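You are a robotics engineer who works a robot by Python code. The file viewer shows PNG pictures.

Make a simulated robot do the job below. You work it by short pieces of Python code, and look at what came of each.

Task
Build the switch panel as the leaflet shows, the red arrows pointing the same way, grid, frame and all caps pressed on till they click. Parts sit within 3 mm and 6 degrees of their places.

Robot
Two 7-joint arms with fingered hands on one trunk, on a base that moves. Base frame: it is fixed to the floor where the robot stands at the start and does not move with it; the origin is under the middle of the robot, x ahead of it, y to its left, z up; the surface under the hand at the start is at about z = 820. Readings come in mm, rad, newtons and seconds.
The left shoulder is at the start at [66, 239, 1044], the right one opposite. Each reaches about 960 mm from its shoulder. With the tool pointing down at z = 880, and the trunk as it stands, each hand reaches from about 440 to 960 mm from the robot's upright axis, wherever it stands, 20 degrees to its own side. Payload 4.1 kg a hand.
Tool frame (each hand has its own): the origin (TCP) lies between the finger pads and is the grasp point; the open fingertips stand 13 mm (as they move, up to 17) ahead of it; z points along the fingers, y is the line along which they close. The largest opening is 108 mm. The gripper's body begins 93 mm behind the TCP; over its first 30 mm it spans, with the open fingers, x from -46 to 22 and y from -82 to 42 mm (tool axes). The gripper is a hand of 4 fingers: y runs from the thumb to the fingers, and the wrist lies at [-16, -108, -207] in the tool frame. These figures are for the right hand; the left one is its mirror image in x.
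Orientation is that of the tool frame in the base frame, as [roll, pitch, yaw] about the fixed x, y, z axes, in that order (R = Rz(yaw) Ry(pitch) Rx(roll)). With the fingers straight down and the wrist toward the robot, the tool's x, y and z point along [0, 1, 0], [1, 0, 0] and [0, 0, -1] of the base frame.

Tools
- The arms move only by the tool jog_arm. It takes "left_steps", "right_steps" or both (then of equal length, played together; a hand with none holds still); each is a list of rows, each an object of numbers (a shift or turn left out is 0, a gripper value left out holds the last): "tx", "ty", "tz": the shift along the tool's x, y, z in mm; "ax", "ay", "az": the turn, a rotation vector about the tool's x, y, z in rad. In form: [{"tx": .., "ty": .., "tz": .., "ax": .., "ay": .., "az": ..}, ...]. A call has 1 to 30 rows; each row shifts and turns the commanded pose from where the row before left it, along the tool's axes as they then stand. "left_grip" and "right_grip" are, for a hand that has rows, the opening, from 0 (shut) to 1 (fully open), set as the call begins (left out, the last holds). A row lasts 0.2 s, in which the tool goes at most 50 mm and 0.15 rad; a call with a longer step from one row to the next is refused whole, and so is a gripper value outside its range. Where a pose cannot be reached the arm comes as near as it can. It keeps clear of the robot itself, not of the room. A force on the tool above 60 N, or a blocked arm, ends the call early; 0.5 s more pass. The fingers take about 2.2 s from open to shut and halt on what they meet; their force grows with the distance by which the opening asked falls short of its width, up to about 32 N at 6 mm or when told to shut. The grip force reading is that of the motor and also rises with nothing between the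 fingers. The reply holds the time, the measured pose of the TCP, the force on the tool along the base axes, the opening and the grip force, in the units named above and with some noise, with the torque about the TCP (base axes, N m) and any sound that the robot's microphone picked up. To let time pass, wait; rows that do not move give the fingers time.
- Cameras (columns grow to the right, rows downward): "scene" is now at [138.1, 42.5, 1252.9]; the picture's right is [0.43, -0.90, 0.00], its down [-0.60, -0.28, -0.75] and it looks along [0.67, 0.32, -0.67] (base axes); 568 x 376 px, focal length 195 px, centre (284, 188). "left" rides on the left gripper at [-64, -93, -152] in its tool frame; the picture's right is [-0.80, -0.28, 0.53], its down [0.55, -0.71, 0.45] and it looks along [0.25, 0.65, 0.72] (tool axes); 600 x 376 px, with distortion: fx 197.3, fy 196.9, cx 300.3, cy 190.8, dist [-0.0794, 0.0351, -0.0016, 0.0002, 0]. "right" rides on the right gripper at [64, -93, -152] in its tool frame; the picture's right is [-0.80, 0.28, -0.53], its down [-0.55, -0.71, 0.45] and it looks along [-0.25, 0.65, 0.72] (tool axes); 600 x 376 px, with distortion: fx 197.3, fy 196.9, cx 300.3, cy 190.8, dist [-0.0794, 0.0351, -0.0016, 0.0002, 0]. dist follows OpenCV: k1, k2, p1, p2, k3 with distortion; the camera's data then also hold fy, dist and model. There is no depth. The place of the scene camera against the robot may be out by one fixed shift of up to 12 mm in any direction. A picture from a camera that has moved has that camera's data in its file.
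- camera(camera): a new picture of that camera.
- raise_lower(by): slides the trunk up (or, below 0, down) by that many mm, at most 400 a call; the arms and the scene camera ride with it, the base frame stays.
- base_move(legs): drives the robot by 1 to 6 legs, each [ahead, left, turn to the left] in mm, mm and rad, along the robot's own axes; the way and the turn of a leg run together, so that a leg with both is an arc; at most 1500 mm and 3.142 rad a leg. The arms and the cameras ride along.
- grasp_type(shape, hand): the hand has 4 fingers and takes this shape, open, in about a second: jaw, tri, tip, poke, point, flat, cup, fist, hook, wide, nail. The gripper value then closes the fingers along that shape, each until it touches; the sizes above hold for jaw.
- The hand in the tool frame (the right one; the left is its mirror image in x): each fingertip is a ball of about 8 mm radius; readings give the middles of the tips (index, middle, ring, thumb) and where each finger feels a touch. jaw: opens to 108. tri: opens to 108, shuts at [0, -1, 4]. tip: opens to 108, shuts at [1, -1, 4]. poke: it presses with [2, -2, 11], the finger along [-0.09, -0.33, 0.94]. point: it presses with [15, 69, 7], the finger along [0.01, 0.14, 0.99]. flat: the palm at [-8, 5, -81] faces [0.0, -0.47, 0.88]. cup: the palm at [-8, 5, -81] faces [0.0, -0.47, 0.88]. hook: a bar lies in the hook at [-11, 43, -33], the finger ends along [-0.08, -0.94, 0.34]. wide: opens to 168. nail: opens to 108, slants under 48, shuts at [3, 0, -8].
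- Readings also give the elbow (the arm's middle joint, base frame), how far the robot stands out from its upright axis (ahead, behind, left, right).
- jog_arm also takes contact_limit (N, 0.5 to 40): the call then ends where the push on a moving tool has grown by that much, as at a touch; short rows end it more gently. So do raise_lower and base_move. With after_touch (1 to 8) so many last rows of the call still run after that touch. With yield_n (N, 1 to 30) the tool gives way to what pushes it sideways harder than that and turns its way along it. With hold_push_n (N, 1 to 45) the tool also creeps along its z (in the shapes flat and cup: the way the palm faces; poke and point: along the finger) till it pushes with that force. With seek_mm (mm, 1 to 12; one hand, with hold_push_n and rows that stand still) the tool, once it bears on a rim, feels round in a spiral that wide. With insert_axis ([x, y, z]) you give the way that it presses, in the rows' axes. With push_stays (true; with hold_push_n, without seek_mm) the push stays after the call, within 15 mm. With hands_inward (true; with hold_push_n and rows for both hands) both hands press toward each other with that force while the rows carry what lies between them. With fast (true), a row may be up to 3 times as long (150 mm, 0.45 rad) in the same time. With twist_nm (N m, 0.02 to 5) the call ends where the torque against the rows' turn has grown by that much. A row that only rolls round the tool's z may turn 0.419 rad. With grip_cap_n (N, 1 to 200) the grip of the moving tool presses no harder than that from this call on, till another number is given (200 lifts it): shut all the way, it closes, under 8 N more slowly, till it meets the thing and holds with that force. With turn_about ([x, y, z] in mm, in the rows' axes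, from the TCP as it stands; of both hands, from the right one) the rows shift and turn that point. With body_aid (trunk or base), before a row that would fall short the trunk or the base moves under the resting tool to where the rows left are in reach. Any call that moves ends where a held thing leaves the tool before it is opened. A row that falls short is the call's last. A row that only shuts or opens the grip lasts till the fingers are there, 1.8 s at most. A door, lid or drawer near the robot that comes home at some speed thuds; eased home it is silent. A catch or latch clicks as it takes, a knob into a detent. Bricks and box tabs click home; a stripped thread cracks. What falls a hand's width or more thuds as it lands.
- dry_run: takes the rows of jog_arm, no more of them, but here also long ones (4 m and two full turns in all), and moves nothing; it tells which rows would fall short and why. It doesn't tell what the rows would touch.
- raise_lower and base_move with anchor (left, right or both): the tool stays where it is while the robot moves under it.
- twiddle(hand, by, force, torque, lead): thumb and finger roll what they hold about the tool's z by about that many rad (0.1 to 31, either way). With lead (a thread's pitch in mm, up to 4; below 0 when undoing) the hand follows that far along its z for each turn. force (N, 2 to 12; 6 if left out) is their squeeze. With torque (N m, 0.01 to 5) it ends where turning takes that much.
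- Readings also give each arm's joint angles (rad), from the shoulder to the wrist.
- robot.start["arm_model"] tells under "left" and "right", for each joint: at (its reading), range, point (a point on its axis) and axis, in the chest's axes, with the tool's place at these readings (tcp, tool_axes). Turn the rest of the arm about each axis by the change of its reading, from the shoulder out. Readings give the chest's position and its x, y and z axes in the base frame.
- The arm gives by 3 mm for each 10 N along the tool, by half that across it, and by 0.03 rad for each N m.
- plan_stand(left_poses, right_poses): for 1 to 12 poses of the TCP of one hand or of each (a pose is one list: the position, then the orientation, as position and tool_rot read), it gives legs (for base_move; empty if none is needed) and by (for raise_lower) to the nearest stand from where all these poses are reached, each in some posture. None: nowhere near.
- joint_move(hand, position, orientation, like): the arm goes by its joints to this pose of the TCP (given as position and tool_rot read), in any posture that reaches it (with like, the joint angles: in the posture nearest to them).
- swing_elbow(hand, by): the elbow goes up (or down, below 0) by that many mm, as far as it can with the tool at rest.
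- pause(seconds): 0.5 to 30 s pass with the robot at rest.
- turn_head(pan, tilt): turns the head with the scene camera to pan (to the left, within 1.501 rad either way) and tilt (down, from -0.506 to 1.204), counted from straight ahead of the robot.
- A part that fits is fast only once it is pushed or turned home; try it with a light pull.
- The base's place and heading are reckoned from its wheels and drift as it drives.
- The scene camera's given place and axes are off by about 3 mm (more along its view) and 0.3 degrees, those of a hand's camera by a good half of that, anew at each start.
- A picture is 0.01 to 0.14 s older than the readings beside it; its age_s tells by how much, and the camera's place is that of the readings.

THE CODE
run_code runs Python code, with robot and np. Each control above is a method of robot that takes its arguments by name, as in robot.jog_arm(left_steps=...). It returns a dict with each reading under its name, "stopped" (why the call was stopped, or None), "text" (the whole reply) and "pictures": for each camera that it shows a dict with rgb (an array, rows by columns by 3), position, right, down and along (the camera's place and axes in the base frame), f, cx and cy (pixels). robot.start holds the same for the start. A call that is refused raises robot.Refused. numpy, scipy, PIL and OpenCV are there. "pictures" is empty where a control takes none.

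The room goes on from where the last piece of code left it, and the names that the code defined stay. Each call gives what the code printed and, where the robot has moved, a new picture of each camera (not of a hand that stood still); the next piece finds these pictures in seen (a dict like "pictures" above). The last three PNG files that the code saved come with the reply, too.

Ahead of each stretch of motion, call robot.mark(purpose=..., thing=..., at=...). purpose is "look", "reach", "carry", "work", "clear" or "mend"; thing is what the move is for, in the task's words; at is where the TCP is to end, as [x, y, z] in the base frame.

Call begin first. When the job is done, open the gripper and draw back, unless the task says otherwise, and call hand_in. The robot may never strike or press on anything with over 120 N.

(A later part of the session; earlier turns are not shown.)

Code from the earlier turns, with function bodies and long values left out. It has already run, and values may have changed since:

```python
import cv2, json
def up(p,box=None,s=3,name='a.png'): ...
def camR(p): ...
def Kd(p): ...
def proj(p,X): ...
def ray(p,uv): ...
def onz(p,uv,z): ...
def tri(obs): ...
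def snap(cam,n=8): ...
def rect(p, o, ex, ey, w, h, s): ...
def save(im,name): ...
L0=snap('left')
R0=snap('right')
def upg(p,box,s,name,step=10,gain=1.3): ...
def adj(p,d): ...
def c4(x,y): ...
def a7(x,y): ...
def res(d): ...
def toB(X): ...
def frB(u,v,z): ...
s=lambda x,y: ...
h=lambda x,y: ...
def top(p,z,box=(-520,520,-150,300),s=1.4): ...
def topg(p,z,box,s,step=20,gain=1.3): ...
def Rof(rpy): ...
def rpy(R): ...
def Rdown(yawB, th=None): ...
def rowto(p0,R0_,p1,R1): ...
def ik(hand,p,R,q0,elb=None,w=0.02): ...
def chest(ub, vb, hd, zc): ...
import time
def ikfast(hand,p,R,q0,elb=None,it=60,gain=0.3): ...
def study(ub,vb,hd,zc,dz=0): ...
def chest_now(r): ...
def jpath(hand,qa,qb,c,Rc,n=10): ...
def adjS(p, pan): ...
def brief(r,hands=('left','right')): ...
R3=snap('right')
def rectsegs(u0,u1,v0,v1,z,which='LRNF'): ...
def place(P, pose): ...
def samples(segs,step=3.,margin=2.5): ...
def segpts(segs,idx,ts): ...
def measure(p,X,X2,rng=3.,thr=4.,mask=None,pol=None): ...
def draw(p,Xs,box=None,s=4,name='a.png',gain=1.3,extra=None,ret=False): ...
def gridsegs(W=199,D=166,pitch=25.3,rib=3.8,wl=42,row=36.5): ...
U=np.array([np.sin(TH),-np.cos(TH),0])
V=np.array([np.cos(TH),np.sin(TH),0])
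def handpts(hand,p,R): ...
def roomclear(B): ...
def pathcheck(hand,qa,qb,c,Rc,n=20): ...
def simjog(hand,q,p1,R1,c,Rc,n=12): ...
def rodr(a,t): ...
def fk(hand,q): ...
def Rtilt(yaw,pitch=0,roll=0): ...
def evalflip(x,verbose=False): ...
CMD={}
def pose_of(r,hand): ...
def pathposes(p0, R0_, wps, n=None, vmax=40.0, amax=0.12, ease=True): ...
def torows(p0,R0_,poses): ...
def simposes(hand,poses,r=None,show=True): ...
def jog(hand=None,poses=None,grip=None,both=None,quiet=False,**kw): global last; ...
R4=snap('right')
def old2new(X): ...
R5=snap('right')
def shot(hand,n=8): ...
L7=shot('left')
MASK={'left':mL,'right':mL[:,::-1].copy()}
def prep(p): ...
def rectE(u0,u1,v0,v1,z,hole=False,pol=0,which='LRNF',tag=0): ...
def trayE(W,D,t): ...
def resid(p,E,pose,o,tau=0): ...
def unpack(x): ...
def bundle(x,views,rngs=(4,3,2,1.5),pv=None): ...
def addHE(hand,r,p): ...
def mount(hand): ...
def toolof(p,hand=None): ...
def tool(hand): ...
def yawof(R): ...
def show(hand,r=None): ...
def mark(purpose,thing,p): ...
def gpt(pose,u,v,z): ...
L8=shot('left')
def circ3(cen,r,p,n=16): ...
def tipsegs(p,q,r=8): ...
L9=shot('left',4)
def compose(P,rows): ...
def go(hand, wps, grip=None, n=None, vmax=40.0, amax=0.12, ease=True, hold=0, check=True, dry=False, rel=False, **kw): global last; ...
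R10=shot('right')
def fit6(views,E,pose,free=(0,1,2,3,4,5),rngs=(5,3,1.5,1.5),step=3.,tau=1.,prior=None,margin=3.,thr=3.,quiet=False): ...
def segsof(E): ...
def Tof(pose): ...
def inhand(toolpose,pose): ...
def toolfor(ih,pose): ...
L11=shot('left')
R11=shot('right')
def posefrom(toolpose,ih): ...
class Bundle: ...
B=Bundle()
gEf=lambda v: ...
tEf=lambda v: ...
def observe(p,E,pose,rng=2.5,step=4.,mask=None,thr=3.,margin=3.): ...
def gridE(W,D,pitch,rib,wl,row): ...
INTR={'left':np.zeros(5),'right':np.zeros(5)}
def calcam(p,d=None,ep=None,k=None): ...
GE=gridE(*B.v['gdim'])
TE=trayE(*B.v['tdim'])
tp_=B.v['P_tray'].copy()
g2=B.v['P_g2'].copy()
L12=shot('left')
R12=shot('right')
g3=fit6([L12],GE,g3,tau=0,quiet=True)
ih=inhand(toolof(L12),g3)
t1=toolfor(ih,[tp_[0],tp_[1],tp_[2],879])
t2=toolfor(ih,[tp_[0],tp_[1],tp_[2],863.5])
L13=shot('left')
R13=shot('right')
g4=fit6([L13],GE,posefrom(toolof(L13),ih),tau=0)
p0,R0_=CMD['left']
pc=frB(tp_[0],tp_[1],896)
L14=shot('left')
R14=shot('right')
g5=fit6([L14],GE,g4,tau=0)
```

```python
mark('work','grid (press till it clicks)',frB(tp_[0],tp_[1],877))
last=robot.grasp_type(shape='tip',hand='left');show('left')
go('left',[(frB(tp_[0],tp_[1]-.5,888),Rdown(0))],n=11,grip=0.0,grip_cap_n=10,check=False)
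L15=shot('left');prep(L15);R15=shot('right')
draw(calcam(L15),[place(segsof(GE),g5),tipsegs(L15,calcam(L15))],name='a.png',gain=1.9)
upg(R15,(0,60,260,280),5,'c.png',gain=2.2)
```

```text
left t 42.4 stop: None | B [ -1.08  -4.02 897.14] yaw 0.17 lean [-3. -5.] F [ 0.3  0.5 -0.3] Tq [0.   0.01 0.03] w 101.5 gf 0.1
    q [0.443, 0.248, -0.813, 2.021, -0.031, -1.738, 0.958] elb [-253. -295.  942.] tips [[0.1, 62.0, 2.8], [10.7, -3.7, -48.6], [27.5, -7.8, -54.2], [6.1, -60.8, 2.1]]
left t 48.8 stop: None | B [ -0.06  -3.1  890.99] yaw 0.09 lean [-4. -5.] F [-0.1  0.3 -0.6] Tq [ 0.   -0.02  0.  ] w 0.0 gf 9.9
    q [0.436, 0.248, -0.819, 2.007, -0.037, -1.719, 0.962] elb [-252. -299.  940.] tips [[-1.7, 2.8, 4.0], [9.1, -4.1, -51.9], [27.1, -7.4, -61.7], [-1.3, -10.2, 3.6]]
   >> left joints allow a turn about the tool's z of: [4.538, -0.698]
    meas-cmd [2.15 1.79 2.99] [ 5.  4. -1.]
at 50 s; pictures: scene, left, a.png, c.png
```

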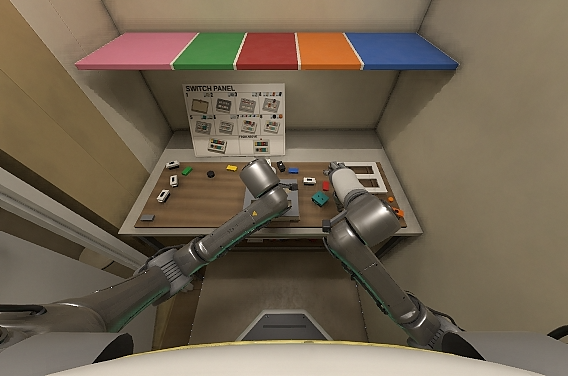

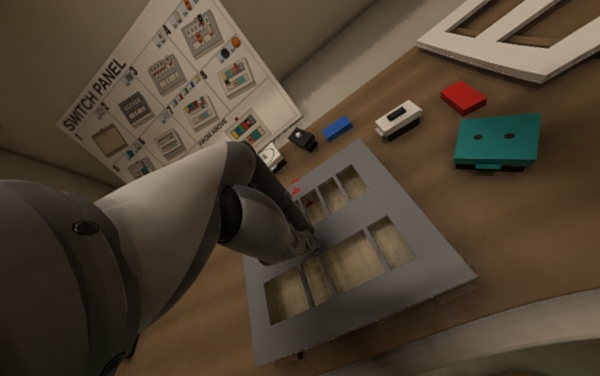

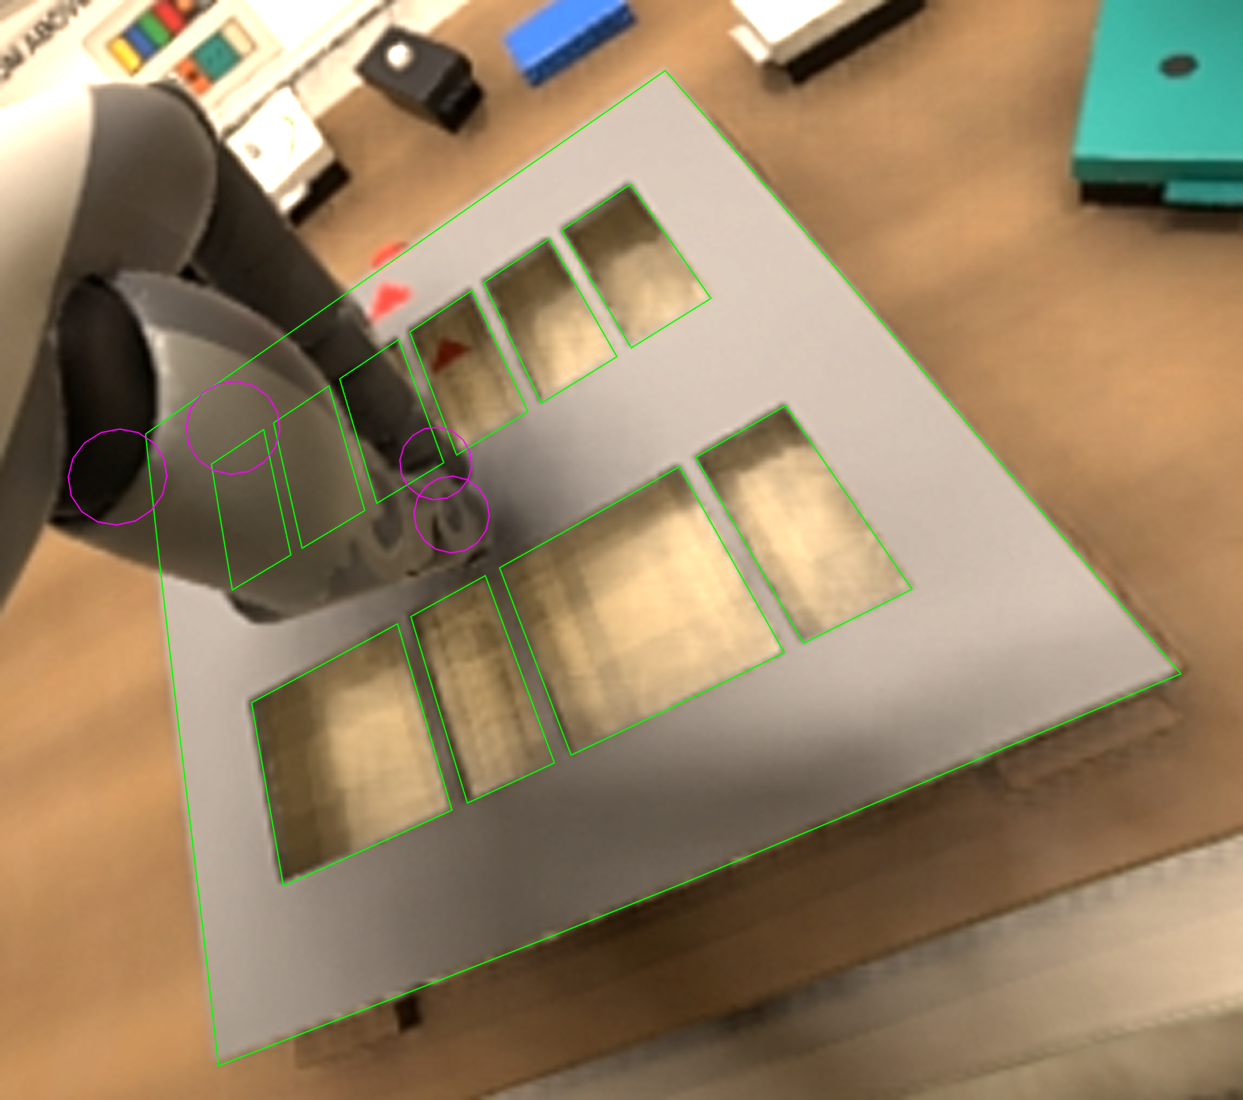

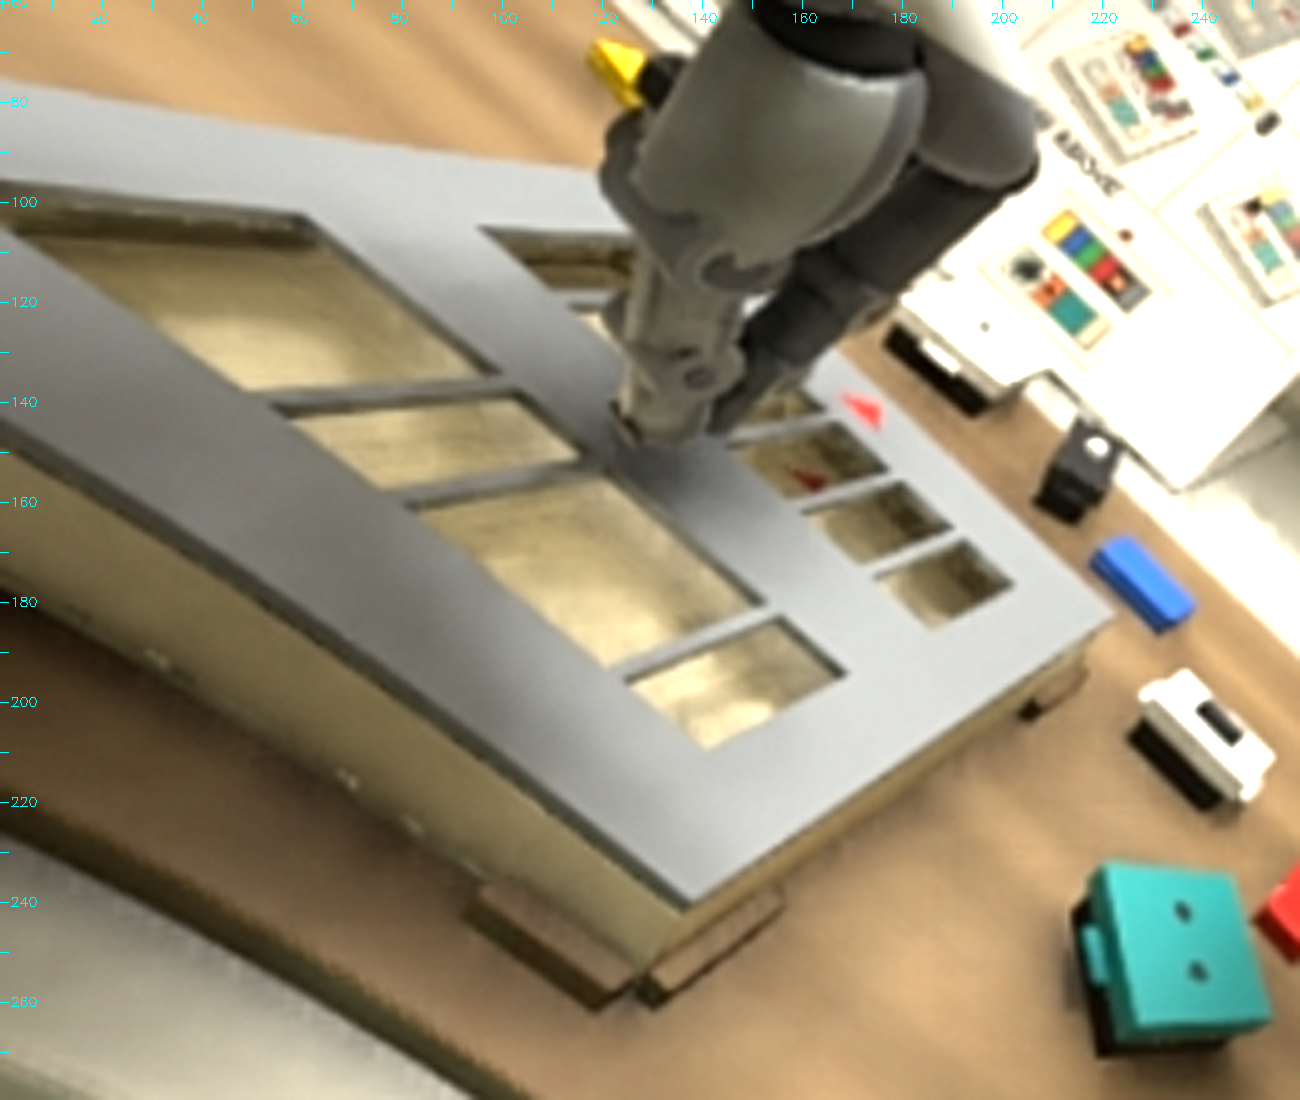

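```python
p0,R0_=CMD['left']
mark('work','grid (press till it clicks)',frB(tp_[0],tp_[1],877))
go('left',[(p0+[0,0,-24]+1.0*V,R0_)],n=10,ease=False,contact_limit=30,check=False)
L16=shot('left');prep(L16);R16=shot('right');prep(R16);R16['mask']=R11['mask']
g6=fit6([L16],GE,g5,tau=0);fit6([R16],GE,g6,tau=0)
upg(R16,(0,60,260,280),5,'c.png',gain=2.2)
```

```text
left t 52.6 stop: stopped in row 10 (left hand): the force on the tool changed by as much as was asked; the commanded pose now lies on the row's line, as far along as the tool got | B [ -1.18  -2.49 881.97] yaw 0.10 lean [ 3. -6.] F [0.7 1.1 2.8] Tq [-0.03  0.02  0.  ] w 0.0 gf 10.1
    q [0.424, 0.248, -0.817, 1.99, -0.04, -1.689, 0.958] elb [-249. -304.  938.] tips [[-1.7, 2.8, 4.0], [9.2, -3.6, -50.9], [27.0, -7.9, -59.6], [-2.1, -9.5, 3.4]]
   >> left joints allow a turn about the tool's z of: [4.538, -0.698]
   >> heard: snap
   >> stopped in row 10 (left hand): the force on the tool changed by as much as was asked; the commanded pose now lies on the row's line, as far along as the tool got
fit u -3.34 v -5.93 yaw -0.04 deg z 867.25 tilt 1.5 7.9 mrad | n 367 med 0.19 sd [0.05 0.05 0.04 0.1  2.14 2.35]
fit u -2.36 v -4.87 yaw -0.01 deg z 866.53 tilt -1.1 3.4 mrad | n 454 med 0.12 sd [0.12 0.2  0.06 0.2  1.31 1.45]
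at 54 s; pictures: scene, left, c.png
```

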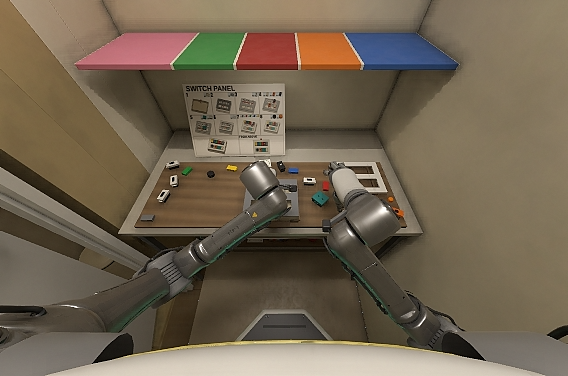

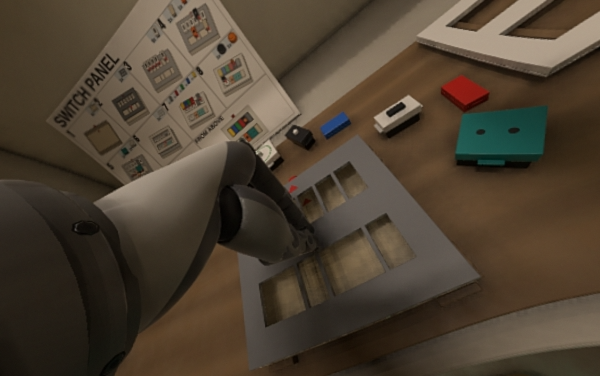

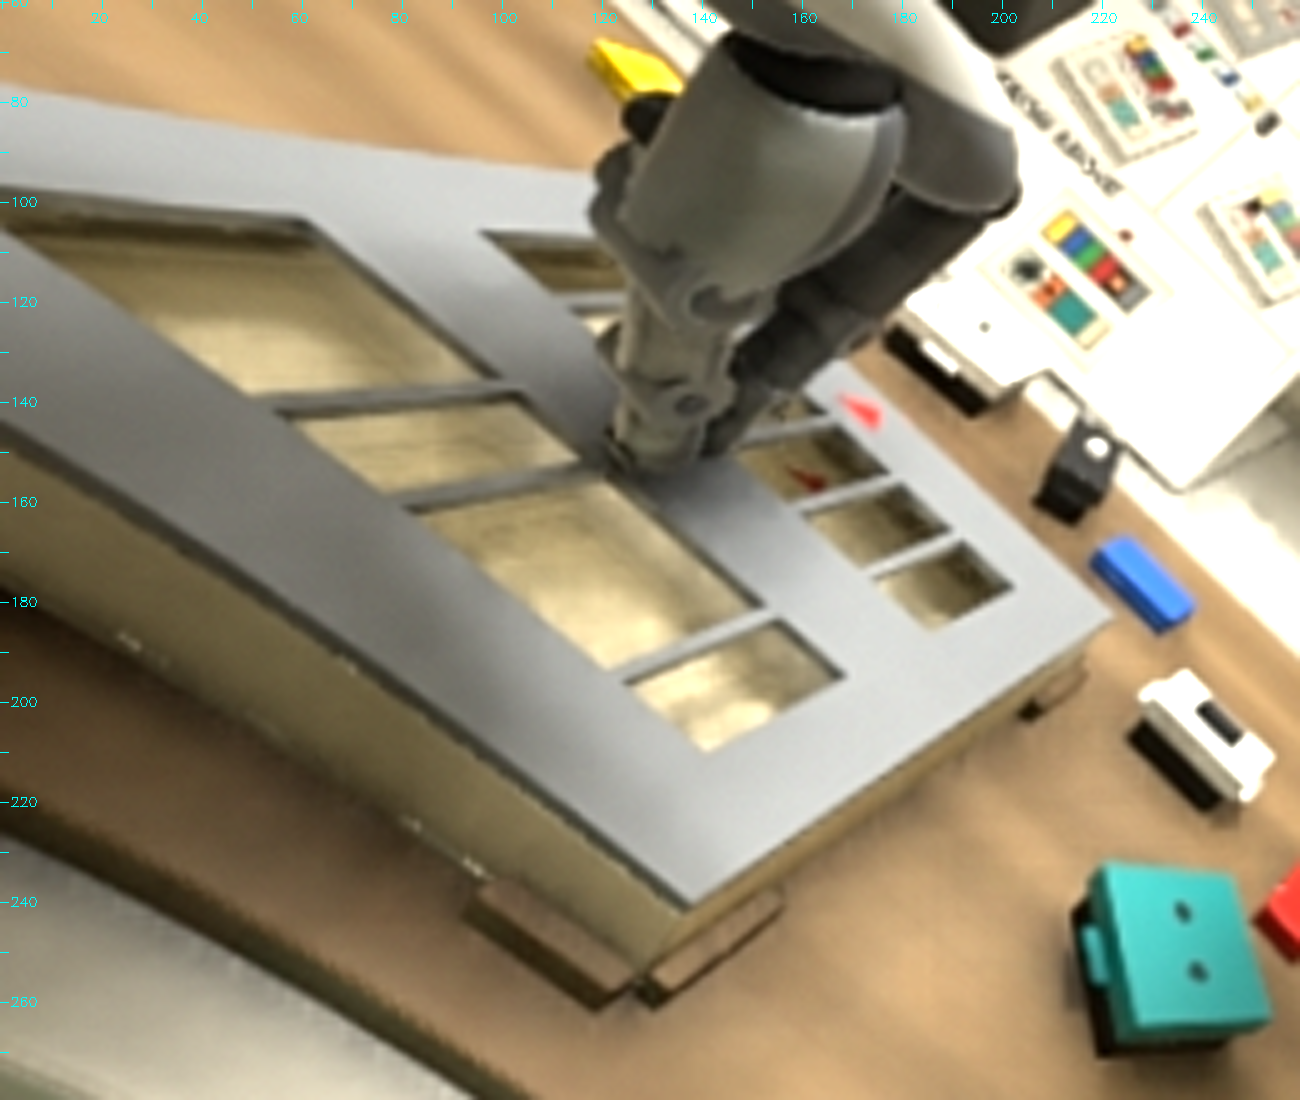

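```python
def boxE(b,top=True,bottom=True,pol=0):
    u0,u1,v0,v1,z0,z1=b;E=[]
    if top: E+=rectE(u0,u1,v0,v1,z1,pol=pol)
    if bottom: E+=rectE(u0,u1,v0,v1,z0,tag=2)
    return E
class EL(list): pass
def withboxes(E,boxes): E=EL(E);E.boxes=np.array(boxes,float);return E
def hidden(Pl,camL,boxes):
    d=camL-Pl;hid=np.zeros(len(Pl),bool)
    for b in boxes:
        lo=b[[0,2,4]]+.08;hi=b[[1,3,5]]-.08
        t1=(lo-Pl)/d;t2=(hi-Pl)/d;tn=np.minimum(t1,t2).max(1);tf=np.maximum(t1,t2).min(1)
        hid|=(tn<tf)&(tf>0)&(tn<1)
    return hid
_obs0=observe
def observe(p,E,pose,rng=2.5,step=4.,mask=None,thr=3.,margin=3.):
    o=_obs0(p,E,pose,rng,step,mask,thr,margin)
    if hasattr(E,'boxes') and len(o['idx']):
        pp,Rp=Tof(pose);camL=Rp.T@(p['position']-pp)
        k=~hidden(segpts(segsof(E),o['idx'],o['ts']),camL,E.boxes);o={a:b[k] for a,b in o.items()}
    return o
def modE(W,L,h1,w,l,H,lugw,lugl,lugt,stem=None):
    up_=(-W/2,W/2,-L/2,L/2,-h1,0);lo=(-w/2,w/2,-l/2,l/2,-H,-h1);lug=(-lugw/2,lugw/2,-L/2-lugl,L/2+lugl,-h1,-h1+lugt)
    E=boxE(up_,pol=2)+boxE(lo,top=False)+rectE(-lugw/2,lugw/2,-L/2-lugl,L/2+lugl,-h1+lugt,which='NF',pol=2)+rectE(-lugw/2,lugw/2,-L/2-lugl,L/2+lugl,-h1,which='NF',tag=2)
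    bx=[up_,lo,lug]
    if stem is not None:
        sb=(-stem[0]/2,stem[0]/2,-stem[1]/2,stem[1]/2,0,stem[2]);bx.append(sb)
        E+=rectE(*sb[:4],stem[2],tag=1,pol=-1)+rectE(*sb[:4],0,tag=2,pol=-1)
    return withboxes(E,bx)
def vis_segs(q,E,pose):
    pp,Rp=Tof(pose);camL=Rp.T@(q['position']-pp);out=[]
    for e in E:
        a,b=np.array(e[0],float);P=a+np.linspace(0,1,9)[:,None]*(b-a);mid=(P[1:]+P[:-1])/2
        h_=hidden(mid,camL,E.boxes) if hasattr(E,'boxes') else np.zeros(8,bool)
        out+=[(P[i],P[i+1]) for i in range(8) if not h_[i]]
    return place(np.array(out),pose)
def tile(p,E,pose,size=380,gain=1.6,q=None,lines=True):
    q=q or calcam(p,None,B.v[p['epn']] if p.get('epn') else None);X=vis_segs(q,E,pose);a=proj(q,X).reshape(-1,2)
    cen=(a.min(0)+a.max(0))/2;r=int(max(np.ptp(a,axis=0).max()*.5+7,12))
    x0=int(np.clip(cen[0]-r,0,600-2*r));y0=int(np.clip(cen[1]-r,0,376-2*r))
    im=draw(q,[X] if lines else [X[:1]*0+X[0,0]],box=(x0,y0,x0+2*r,y0+2*r),s=size/(2*r),gain=gain,ret=True);return cv2.resize(im,(size,size))
def mosaic(ims,cols,name):
    while len(ims)%cols: ims.append(ims[0]*0)
    save(np.vstack([np.hstack(ims[i:i+cols]) for i in range(0,len(ims),cols)]),name)
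md=[23.5,45,10,19,39,24,15,4,3];sd_=[8,20,2]
ME=modE(*md,stem=sd_)
D=np.radians
PW4=np.array([149,83.5,D(88),856]);PW1=np.array([-419,12,D(-3),856]);PW2=np.array([-404,88,D(20),856])
mosaic([tile(p,ME,PW4) for p in (R0,R5,R10,L7,L11,L12,L13,L14)]+[tile(p,ME,PW1) for p in (L7,L8,L9)]+[tile(L8,ME,PW2)],4,'a.png')
```

```text
at 54 s; pictures: a.png
```

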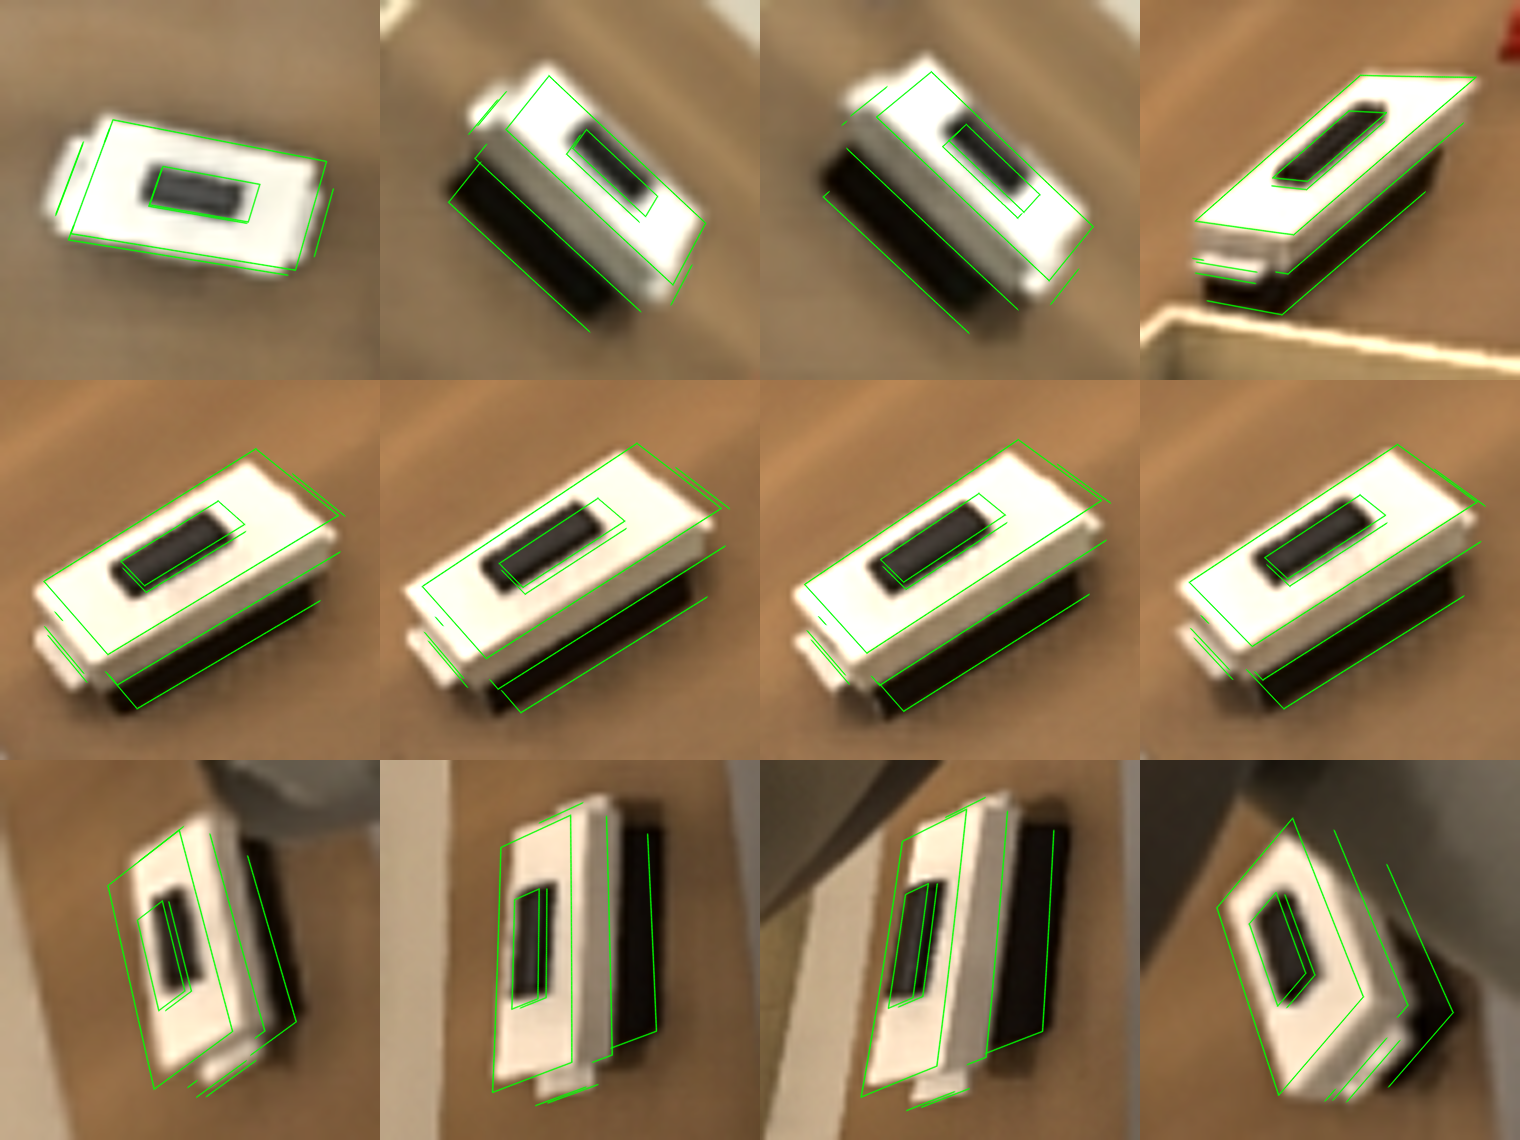

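```python
def snap(cam,n=8):
    ps=[]
    for i in range(60):
        q=robot.camera(camera=cam)['pictures'][cam]
        if ps and (np.abs(q['position']-ps[0]['position']).max()>.11 or np.abs(q['along']-ps[0]['along']).max()>2.5e-4): ps=[]
        ps.append(q)
        if len(ps)>=n+1: break
    ps=ps[1:] or ps
    p=dict(ps[-1]); p['rgbf']=np.mean([q['rgb'].astype(np.float32) for q in ps],0)
    for k in ['position','right','down','along']: p[k]=np.mean([q[k] for q in ps],0)
    p['rgb']=np.clip(p['rgbf']+.5,0,255).astype(np.uint8);return p
def polymask(pts,dil=5):
    mk=np.zeros((376,600),np.uint8);cv2.fillPoly(mk,[np.round(np.array(pts)).astype(np.int32)],1);return cv2.dilate(mk,np.ones((dil,dil),np.uint8))>0
L16=shot('left');R16=shot('right');prep(L16);prep(R16)
mshut=polymask([(0,180),(92,200),(224,139),(250,140),(300,205),(322,240),(318,252),(270,268),(250,260),(220,248),(140,334),(118,376),(0,376)],9)
L16['mask']=mshut;L15['mask']=mshut
R16['mask']=MASK['right']|polymask([(115,152),(118,95),(145,60),(205,60),(205,100),(180,120),(145,155)],7)
g6=fit6([L16],GE,g5,tau=0);fit6([R16],GE,g6,tau=0)
B.var('P_grid',g6[:4],[10,10,.1,10])
for p in (L16,R16): B.add(p,gEf,lambda v:v['P_grid'],tau=0,label='grid')
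B.var('P_gpre',g5,[10,10,.1,10,.02,.02])
R14['mask']=MASK['right']|polymask([(48,132),(70,100),(130,40),(205,40),(200,120),(185,142),(155,125),(120,115),(85,146)],7)
for p in (L14,L15,R14): B.add(p,gEf,lambda v:v['P_gpre'],tau=0,label='gpre')
B.var('mdim',md,[1,1,2,2,2,2,2,2,1]);B.var('sdim',sd_,[2,2,1.5]);B.var('zmod',[856],[4])
mEf=lambda v:modE(*v['mdim'],stem=v['sdim'])
def addpart(name,init,views,Ef,zf,step=2.5,margin=2.):
    if 'Q_'+name not in B.v: B.var('Q_'+name,init[:3],[5,5,.1])
    for p in views: B.add(p,Ef,(lambda v,n=name:np.r_[v['Q_'+n],zf(v)]),p.get('epn'),step=step,tau=0,margin=margin,label=name)
zm=lambda v:v['zmod'][0]
for p in (L12,L13): p['mask']=MASK['left']
addpart('W4',[147.5,83.5,D(88)],(R0,R5,R10,L7,L11,L12,L13,L14,L16),mEf,zm)
addpart('W1',[-417,14,D(-5)],(L7,L8,L9),mEf,zm)
addpart('W2',[-402,88,D(20)],(L8,L0,R3),mEf,zm)
addpart('W3',[-440,178,D(68)],(R3,R4),mEf,zm)
t=time.time();B.solve((3,2,1.3));print(time.time()-t)
for h_ in INTR: INTR[h_]=B.v['k_'+h_].copy()
B.rep(['cal_left','cal_right','mdim','sdim','zmod','P_tray','P_grid','P_gpre','Q_W4','Q_W1','Q_W2','Q_W3'])
ME=mEf(B.v)
def Q(n,z=None): return np.r_[B.v['Q_'+n],zm(B.v) if z is None else z]
mosaic([tile(p,ME,Q('W4')) for p in (R0,R5,L7,L11,L14)]+[tile(p,ME,Q('W1')) for p in (L7,L8,L9)]+[tile(p,ME,Q('W2')) for p in (L8,R3)]+[tile(p,ME,Q('W3')) for p in (R3,R4)],4,'a.png')
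```

```text
fit u -3.29 v -5.92 yaw -0.06 deg z 867.28 tilt 1.7 8.0 mrad | n 418 med 0.21 sd [0.05 0.05 0.04 0.09 1.74 1.87]
fit u -2.39 v -4.86 yaw -0.02 deg z 866.50 tilt -1.0 4.0 mrad | n 423 med 0.12 sd [0.13 0.2  0.06 0.2  1.35 1.42]
15.525567770004272
cal_left [ 0.53 -1.33  0.43 -3.88  0.25 -5.48] sd [0.48 0.28 0.33 0.72 0.61 0.51]
cal_right [-0.02 -1.75 -3.34  1.05  0.38 -2.09] sd [0.36 0.51 0.3  0.72 0.85 0.51]
mdim [23.86 45.    9.23 17.95 38.01 24.64 15.    4.12  0.9 ] sd [0.09 0.1  0.09 0.42 0.36 0.26 2.   0.08 0.22]
sdim [ 6.91 19.08  4.44] sd [0.17 0.21 0.15]
zmod [857.47] sd [0.27]
P_tray [ -1.91  -4.22  -0.04 861.69] sd [0.4  0.37 0.04 0.24]
P_grid [ -2.32  -4.64  -0.02 866.62] sd [0.41 0.39 0.07 0.3 ]
P_gpre [ -1.79  -4.97  -0.16 868.02   0.59   1.99] sd [0.41 0.38 0.06 0.29 1.82 1.86]
Q_W4 [146.36  82.69   1.51] sd [0.4  0.39 0.  ]
Q_W1 [-412.77   11.74   -0.15] sd [0.47 0.42 0.01]
Q_W2 [-397.98   85.22    0.32] sd [0.45 0.43 0.  ]
Q_W3 [-438.7   178.5     1.19] sd [0.51 0.44 0.01]
at 57 s; pictures: a.png
```

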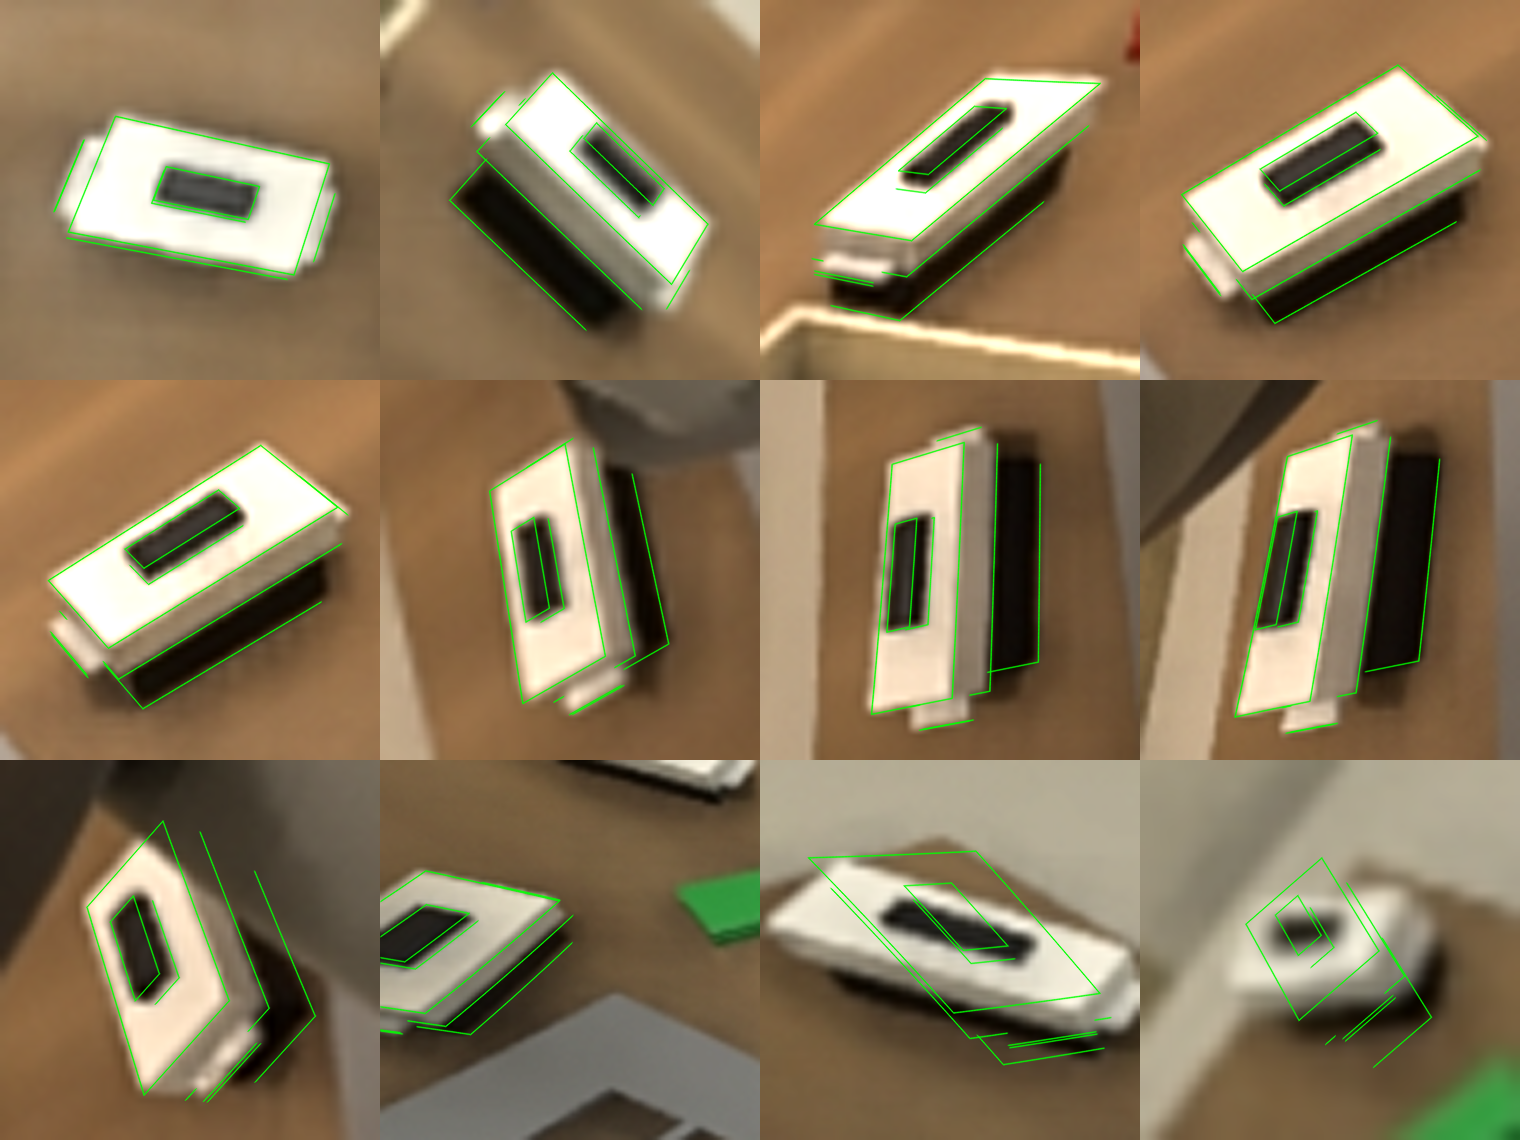

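```python
B.pr[L16['vid']]=(np.zeros(6),np.array([1,1,1,.005,.005,.005]))
B.var('Q_W3',[-440,178,D(-70)],[5,5,.2])
for ob in B.obs:
    if ob['label']=='W3': ob['o']=None
pW=Q('W1')
def pinchpose(pose,zoff=-2.,width=False,flip=False,tipx=(0,0),tipy=0):
    yaw=pose[2]+(np.pi/2 if width else 0)+(np.pi if flip else 0);yaw=(yaw+np.pi)%(2*np.pi)-np.pi
    R=Rdown(yaw+tipx[1]);return frB(pose[0],pose[1],pose[3]+zoff)-R@np.array([tipx[0],tipy,0]),R
pg,Rg=pinchpose(pW,tipx=(1.3,0))
p0,R0_=CMD['left']
mark('reach','white switch 1',pg)
go('left',[(p0+[0,0,22]-12*U,R0_),(pg+[0,0,58]+40*U,Rg),(pg+[0,0,46],Rg),(pg+[0,0,28],Rg)],grip=0.62,hold=1,grip_cap_n=8)
La=shot('left');prep(La)
q=calcam(La)
draw(q,[vis_segs(q,ME,pW),tipsegs(La,q)],name='a.png',gain=1.7)
```

```text
left sim: err 0.0 limit margin 0.26 q [ 0.08  0.91 -0.14  1.94  0.77 -1.14  0.28] elbow [-490. -429. 1039.] hand[R,L,shelf,table,leaf] [455.  68. 204.   6. 165.] elb [792. 217. 539. 186. 541.] rows 15
left t 60.6 stop: None | B [-412.41   11.47  883.27] yaw -8.87 lean [-5. -1.] F [-0.3  0.3  0.4] Tq [ 0.03 -0.01  0.  ] w 65.9 gf 0.2
    q [0.075, 0.909, -0.14, 1.948, 0.759, -1.138, 0.278] elb [-494. -429. 1035.] tips [[-0.1, 40.5, 4.0], [9.2, -3.6, -50.9], [27.0, -7.9, -59.6], [4.1, -41.9, 3.7]]
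   >> left joints allow a turn about the tool's z of: [3.491, -3.84]
    meas-cmd [-0.93 -0.08 -0.19] [1. 4. 4.]
at 61 s; pictures: scene, left, a.png
```

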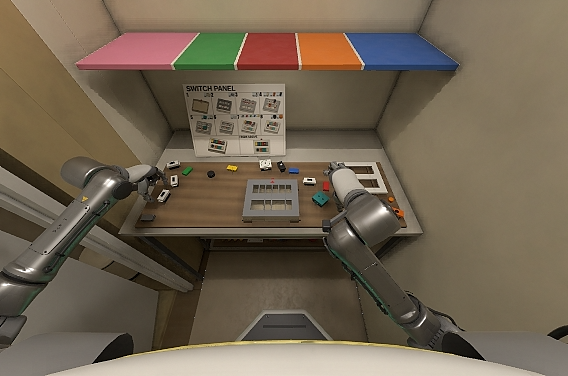

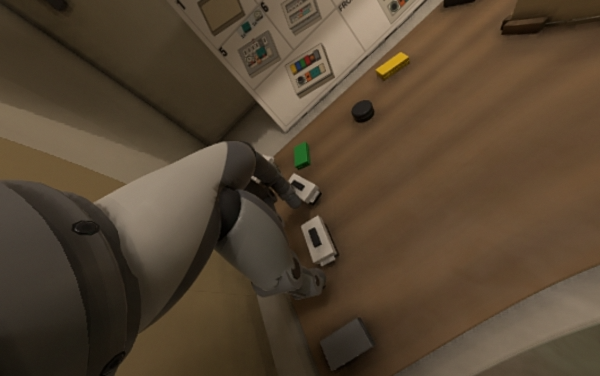

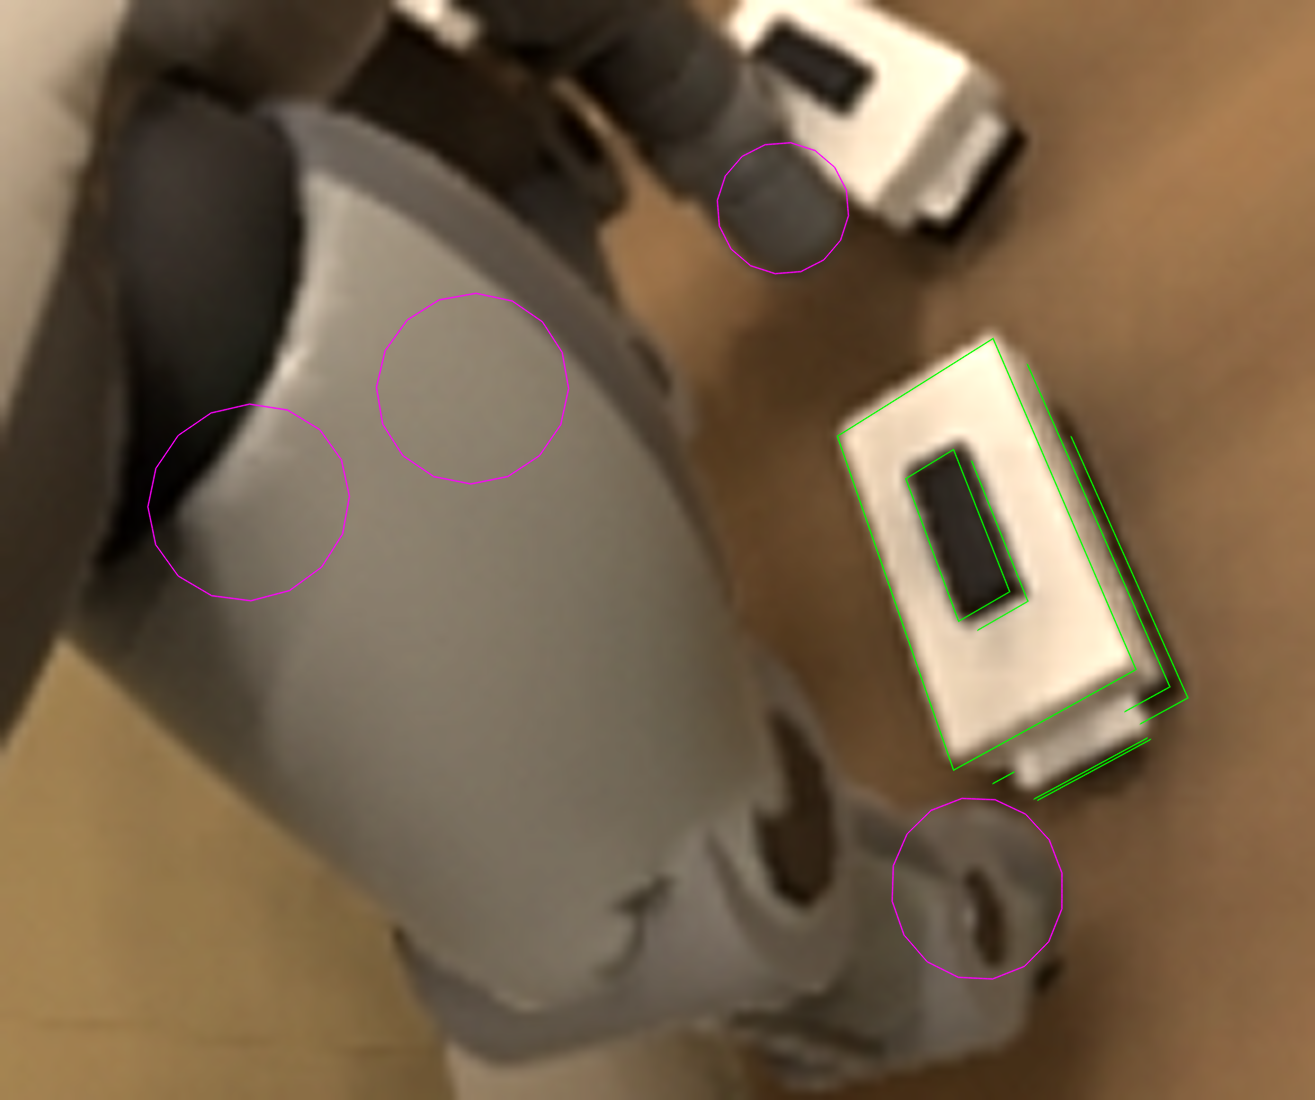

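```python
def handmask(p,rad=11.):
    # palm and thumb ball of the hand, plus discs round the tips and the thumb's links
    left=p['hand']=='left';q=calcam(p);tp,tR=toolof(p)
    base=np.array([(0,178),(40,180),(92,200),(224,138),(250,139),(262,156),(270,175),(262,200),(282,225),(284,250),(270,290),(255,290),(250,278),(214,250),(140,334),(120,376),(0,376)],float)
    if not left: base[:,0]=599-base[:,0]
    mk=np.zeros((376,600),np.uint8);cv2.fillPoly(mk,[np.round(base).astype(np.int32)],1)
    sx=-1 if left else 1
    roots=[np.array([12*sx,45,-75.]),None,None,np.array([5*sx,-38,-75.])]
    for t_,rt in zip(p['tips'],roots):
        for f_ in (np.linspace(-.04,1,24) if rt is not None else [0]):
            P=tp+tR@(t_+(f_*(rt-t_) if rt is not None else 0));a=proj(q,P);d=np.linalg.norm(P-q['position'])
            cv2.circle(mk,(int(round(a[0])),int(round(a[1]))),int(round((rad+5*max(f_,0))*205/d)),1,-1)
    return mk>0
def look(hand,n=8):
    p=shot(hand,n);prep(p);p['mask']=handmask(p);return p
def overlay(p,items,name='a.png',gain=1.7,tips=True,maskline=True,box=None,s=6):
    q=calcam(p);Xs=[vis_segs(q,E,ps) for E,ps in items]
    if box is None:
        a=proj(q,Xs[0]).reshape(-1,2);cen=(a.min(0)+a.max(0))/2;r=int(min(max(np.ptp(a,axis=0).max()*.5+22,45),185))
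        x0=int(np.clip(cen[0]-r,0,600-2*r));y0=int(np.clip(cen[1]-r,0,376-2*r));box=(x0,y0,x0+2*r,y0+2*r);s=900/(2*r)
    if tips and 'tips' in p:
        tp,tR=toolof(p);Xs.append(np.concatenate([circ3(tp+tR@t_,8,q) for t_ in p['tips'][[0,3]]]))
    im=draw(q,Xs,box=box,s=s,gain=gain,ret=True)
    if maskline and 'mask' in p:
        mk=cv2.resize(p['mask'][box[1]:box[3],box[0]:box[2]].astype(np.uint8),im.shape[1::-1],interpolation=cv2.INTER_NEAREST)
        cv2.drawContours(im,cv2.findContours(mk,cv2.RETR_LIST,cv2.CHAIN_APPROX_SIMPLE)[0],-1,(90,90,255),1)
    if name: save(im,name)
    return im
md=B.v['mdim'].copy();md[8]=2.5;md[7]=3.5;ME=modE(*md,stem=B.v['sdim'])
La['mask']=handmask(La)
pW=fit6([La],ME,Q('W1'),free=(0,1,2),rngs=(2,1.3),step=2,margin=2,tau=0)[:4]
pg,Rg=pinchpose(pW,tipx=(1.5,0),tipy=-.5)
mark('reach','white switch 1',pg)
go('left',[(pg+[0,0,18],Rg),(pg,Rg)],n=4,ease=False,grip=0.56,contact_limit=5,hold=0)
Lb=look('left');fit6([Lb],ME,pW,free=(0,1,2),rngs=(2,1.3),step=2,margin=2,tau=0);overlay(Lb,[(ME,pW)])
```

```text
fit u -412.47 v 12.57 yaw -9.25 deg z 857.47 tilt 0.0 0.0 mrad | n 130 med 0.17 sd [0.08 0.11 0.37 0.   0.   0.  ]
left sim: err 0.0 limit margin 0.59 q [ 0.07  0.88 -0.17  1.89  0.74 -1.09  0.24] elbow [-482. -432. 1028.] hand[R,L,shelf,table,leaf] [875.  68. 235.   0. 149.] elb [1022.  220.  628.  345.  700.] rows 4
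left t 62.1 stop: None | B [-411.51   12.06  856.41] yaw -9.43 lean [-0. -2.] F [-0.  -0.1 -0.7] Tq [-0.04  0.   -0.03] w 61.7 gf 0.1
    q [0.068, 0.878, -0.169, 1.899, 0.738, -1.087, 0.246] elb [-484. -433. 1027.] tips [[0.6, 38.0, 3.5], [9.2, -3.6, -50.9], [27.0, -7.9, -59.6], [4.7, -38.0, 3.1]]
   >> left joints allow a turn about the tool's z of: [3.491, -3.84]
    meas-cmd [-0.61 -0.76  0.95] [2. 0. 3.]
fit u -412.95 v 12.51 yaw -9.37 deg z 857.47 tilt 0.0 0.0 mrad | n 103 med 0.13 sd [0.07 0.14 0.33 0.   0.   0.  ]
at 62 s; pictures: scene, left, a.png
```

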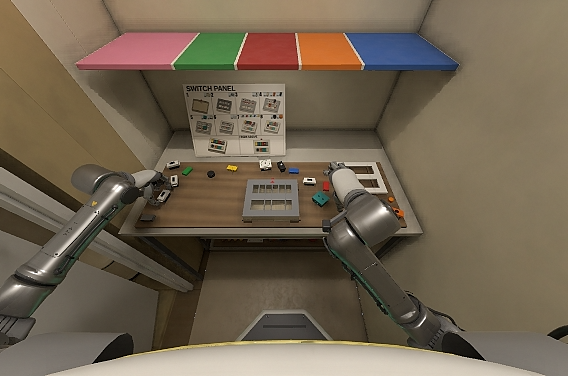

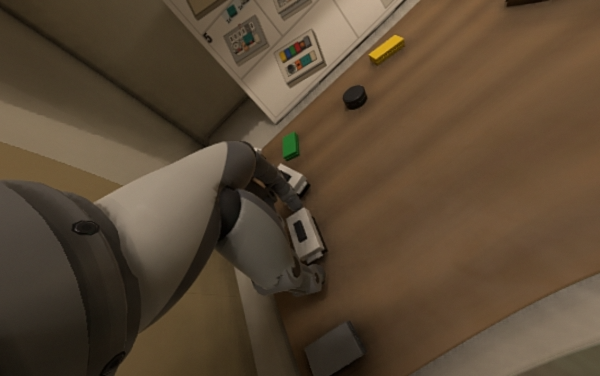

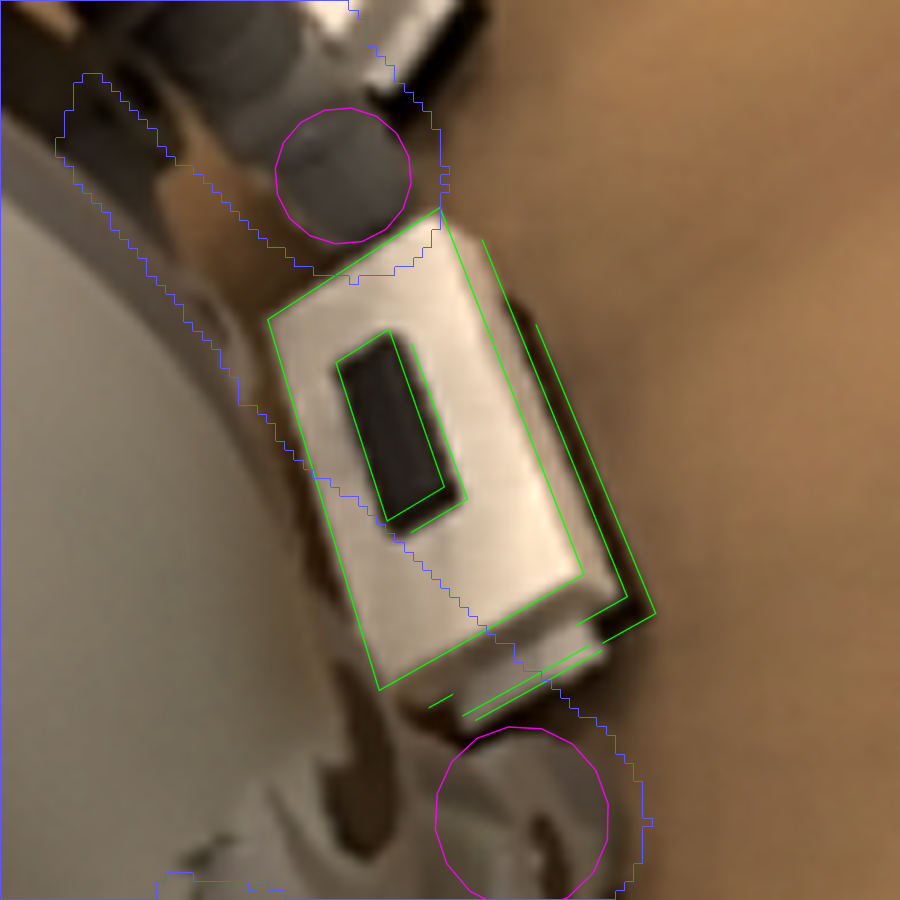

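```python
def handmask(p,rad=8.5):
    left=p['hand']=='left';q=calcam(p);tp,tR=toolof(p)
    base=np.array([(0,178),(40,180),(92,200),(224,138),(250,139),(262,156),(270,175),(262,200),(278,218),(284,250),(270,290),(255,290),(250,278),(214,250),(140,334),(120,376),(0,376)],float)
    if not left: base[:,0]=599-base[:,0]
    mk=np.zeros((376,600),np.uint8);cv2.fillPoly(mk,[np.round(base).astype(np.int32)],1)
    sx=-1 if left else 1
    roots=[np.array([10*sx,45,-75.]),None,None,np.array([-3*sx,-30,-75.])]
    for t_,rt in zip(p['tips'],roots):
        for f_ in (np.linspace(0,1,24) if rt is not None else [0]):
            P=tp+tR@(t_+(f_*(rt-t_) if rt is not None else 0));a=proj(q,P);d=np.linalg.norm(P-q['position'])
            cv2.circle(mk,(int(round(a[0])),int(round(a[1]))),int(round((rad+4*max(f_,0))*205/d)),1,-1)
    return mk>0
p0,R0_=CMD['left']
go('left',[(p0+[0,0,-1.5],R0_)],n=2,hold=3,grip=0.3,grip_cap_n=8,check=False)
Lc=look('left');pWc=fit6([Lc],ME,pW,rngs=(3,1.5),step=2,margin=2,tau=0,prior=[5,5,.1,1,.05,.05]);overlay(Lc,[(ME,pWc)])
```

```text
left t 64.2 stop: None | B [-410.59   11.73  855.86] yaw -9.27 lean [-3. -3.] F [0.  0.3 4.5] Tq [-0.04  0.07  0.01] w 48.0 gf 7.9
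    q [0.072, 0.878, -0.171, 1.895, 0.737, -1.087, 0.246] elb [-483. -431. 1027.] tips [[0.2, 29.1, 3.6], [8.6, -2.7, -62.3], [26.6, -4.3, -70.8], [3.6, -33.9, 3.2]]
   >> left_mean force: [-0.09, 0.06, 4.53]
   >> left_touch: [[0.6, 25.6, 4.1], -, -, [3.2, -27.8, 5.9]]
   >> right_mean force: [0.04, 0.1, -0.1]
   >> left joints allow a turn about the tool's z of: [3.491, -3.84]
    meas-cmd [ 0.32 -1.09  1.9 ] [3. 2. 0.]
fit u -412.12 v 11.61 yaw -9.48 deg z 857.37 tilt 22.3 -28.5 mrad | n 96 med 0.11 sd [ 0.3   0.59  0.48  0.88 21.49 18.7 ]
at 64 s; pictures: scene, left, a.png
```

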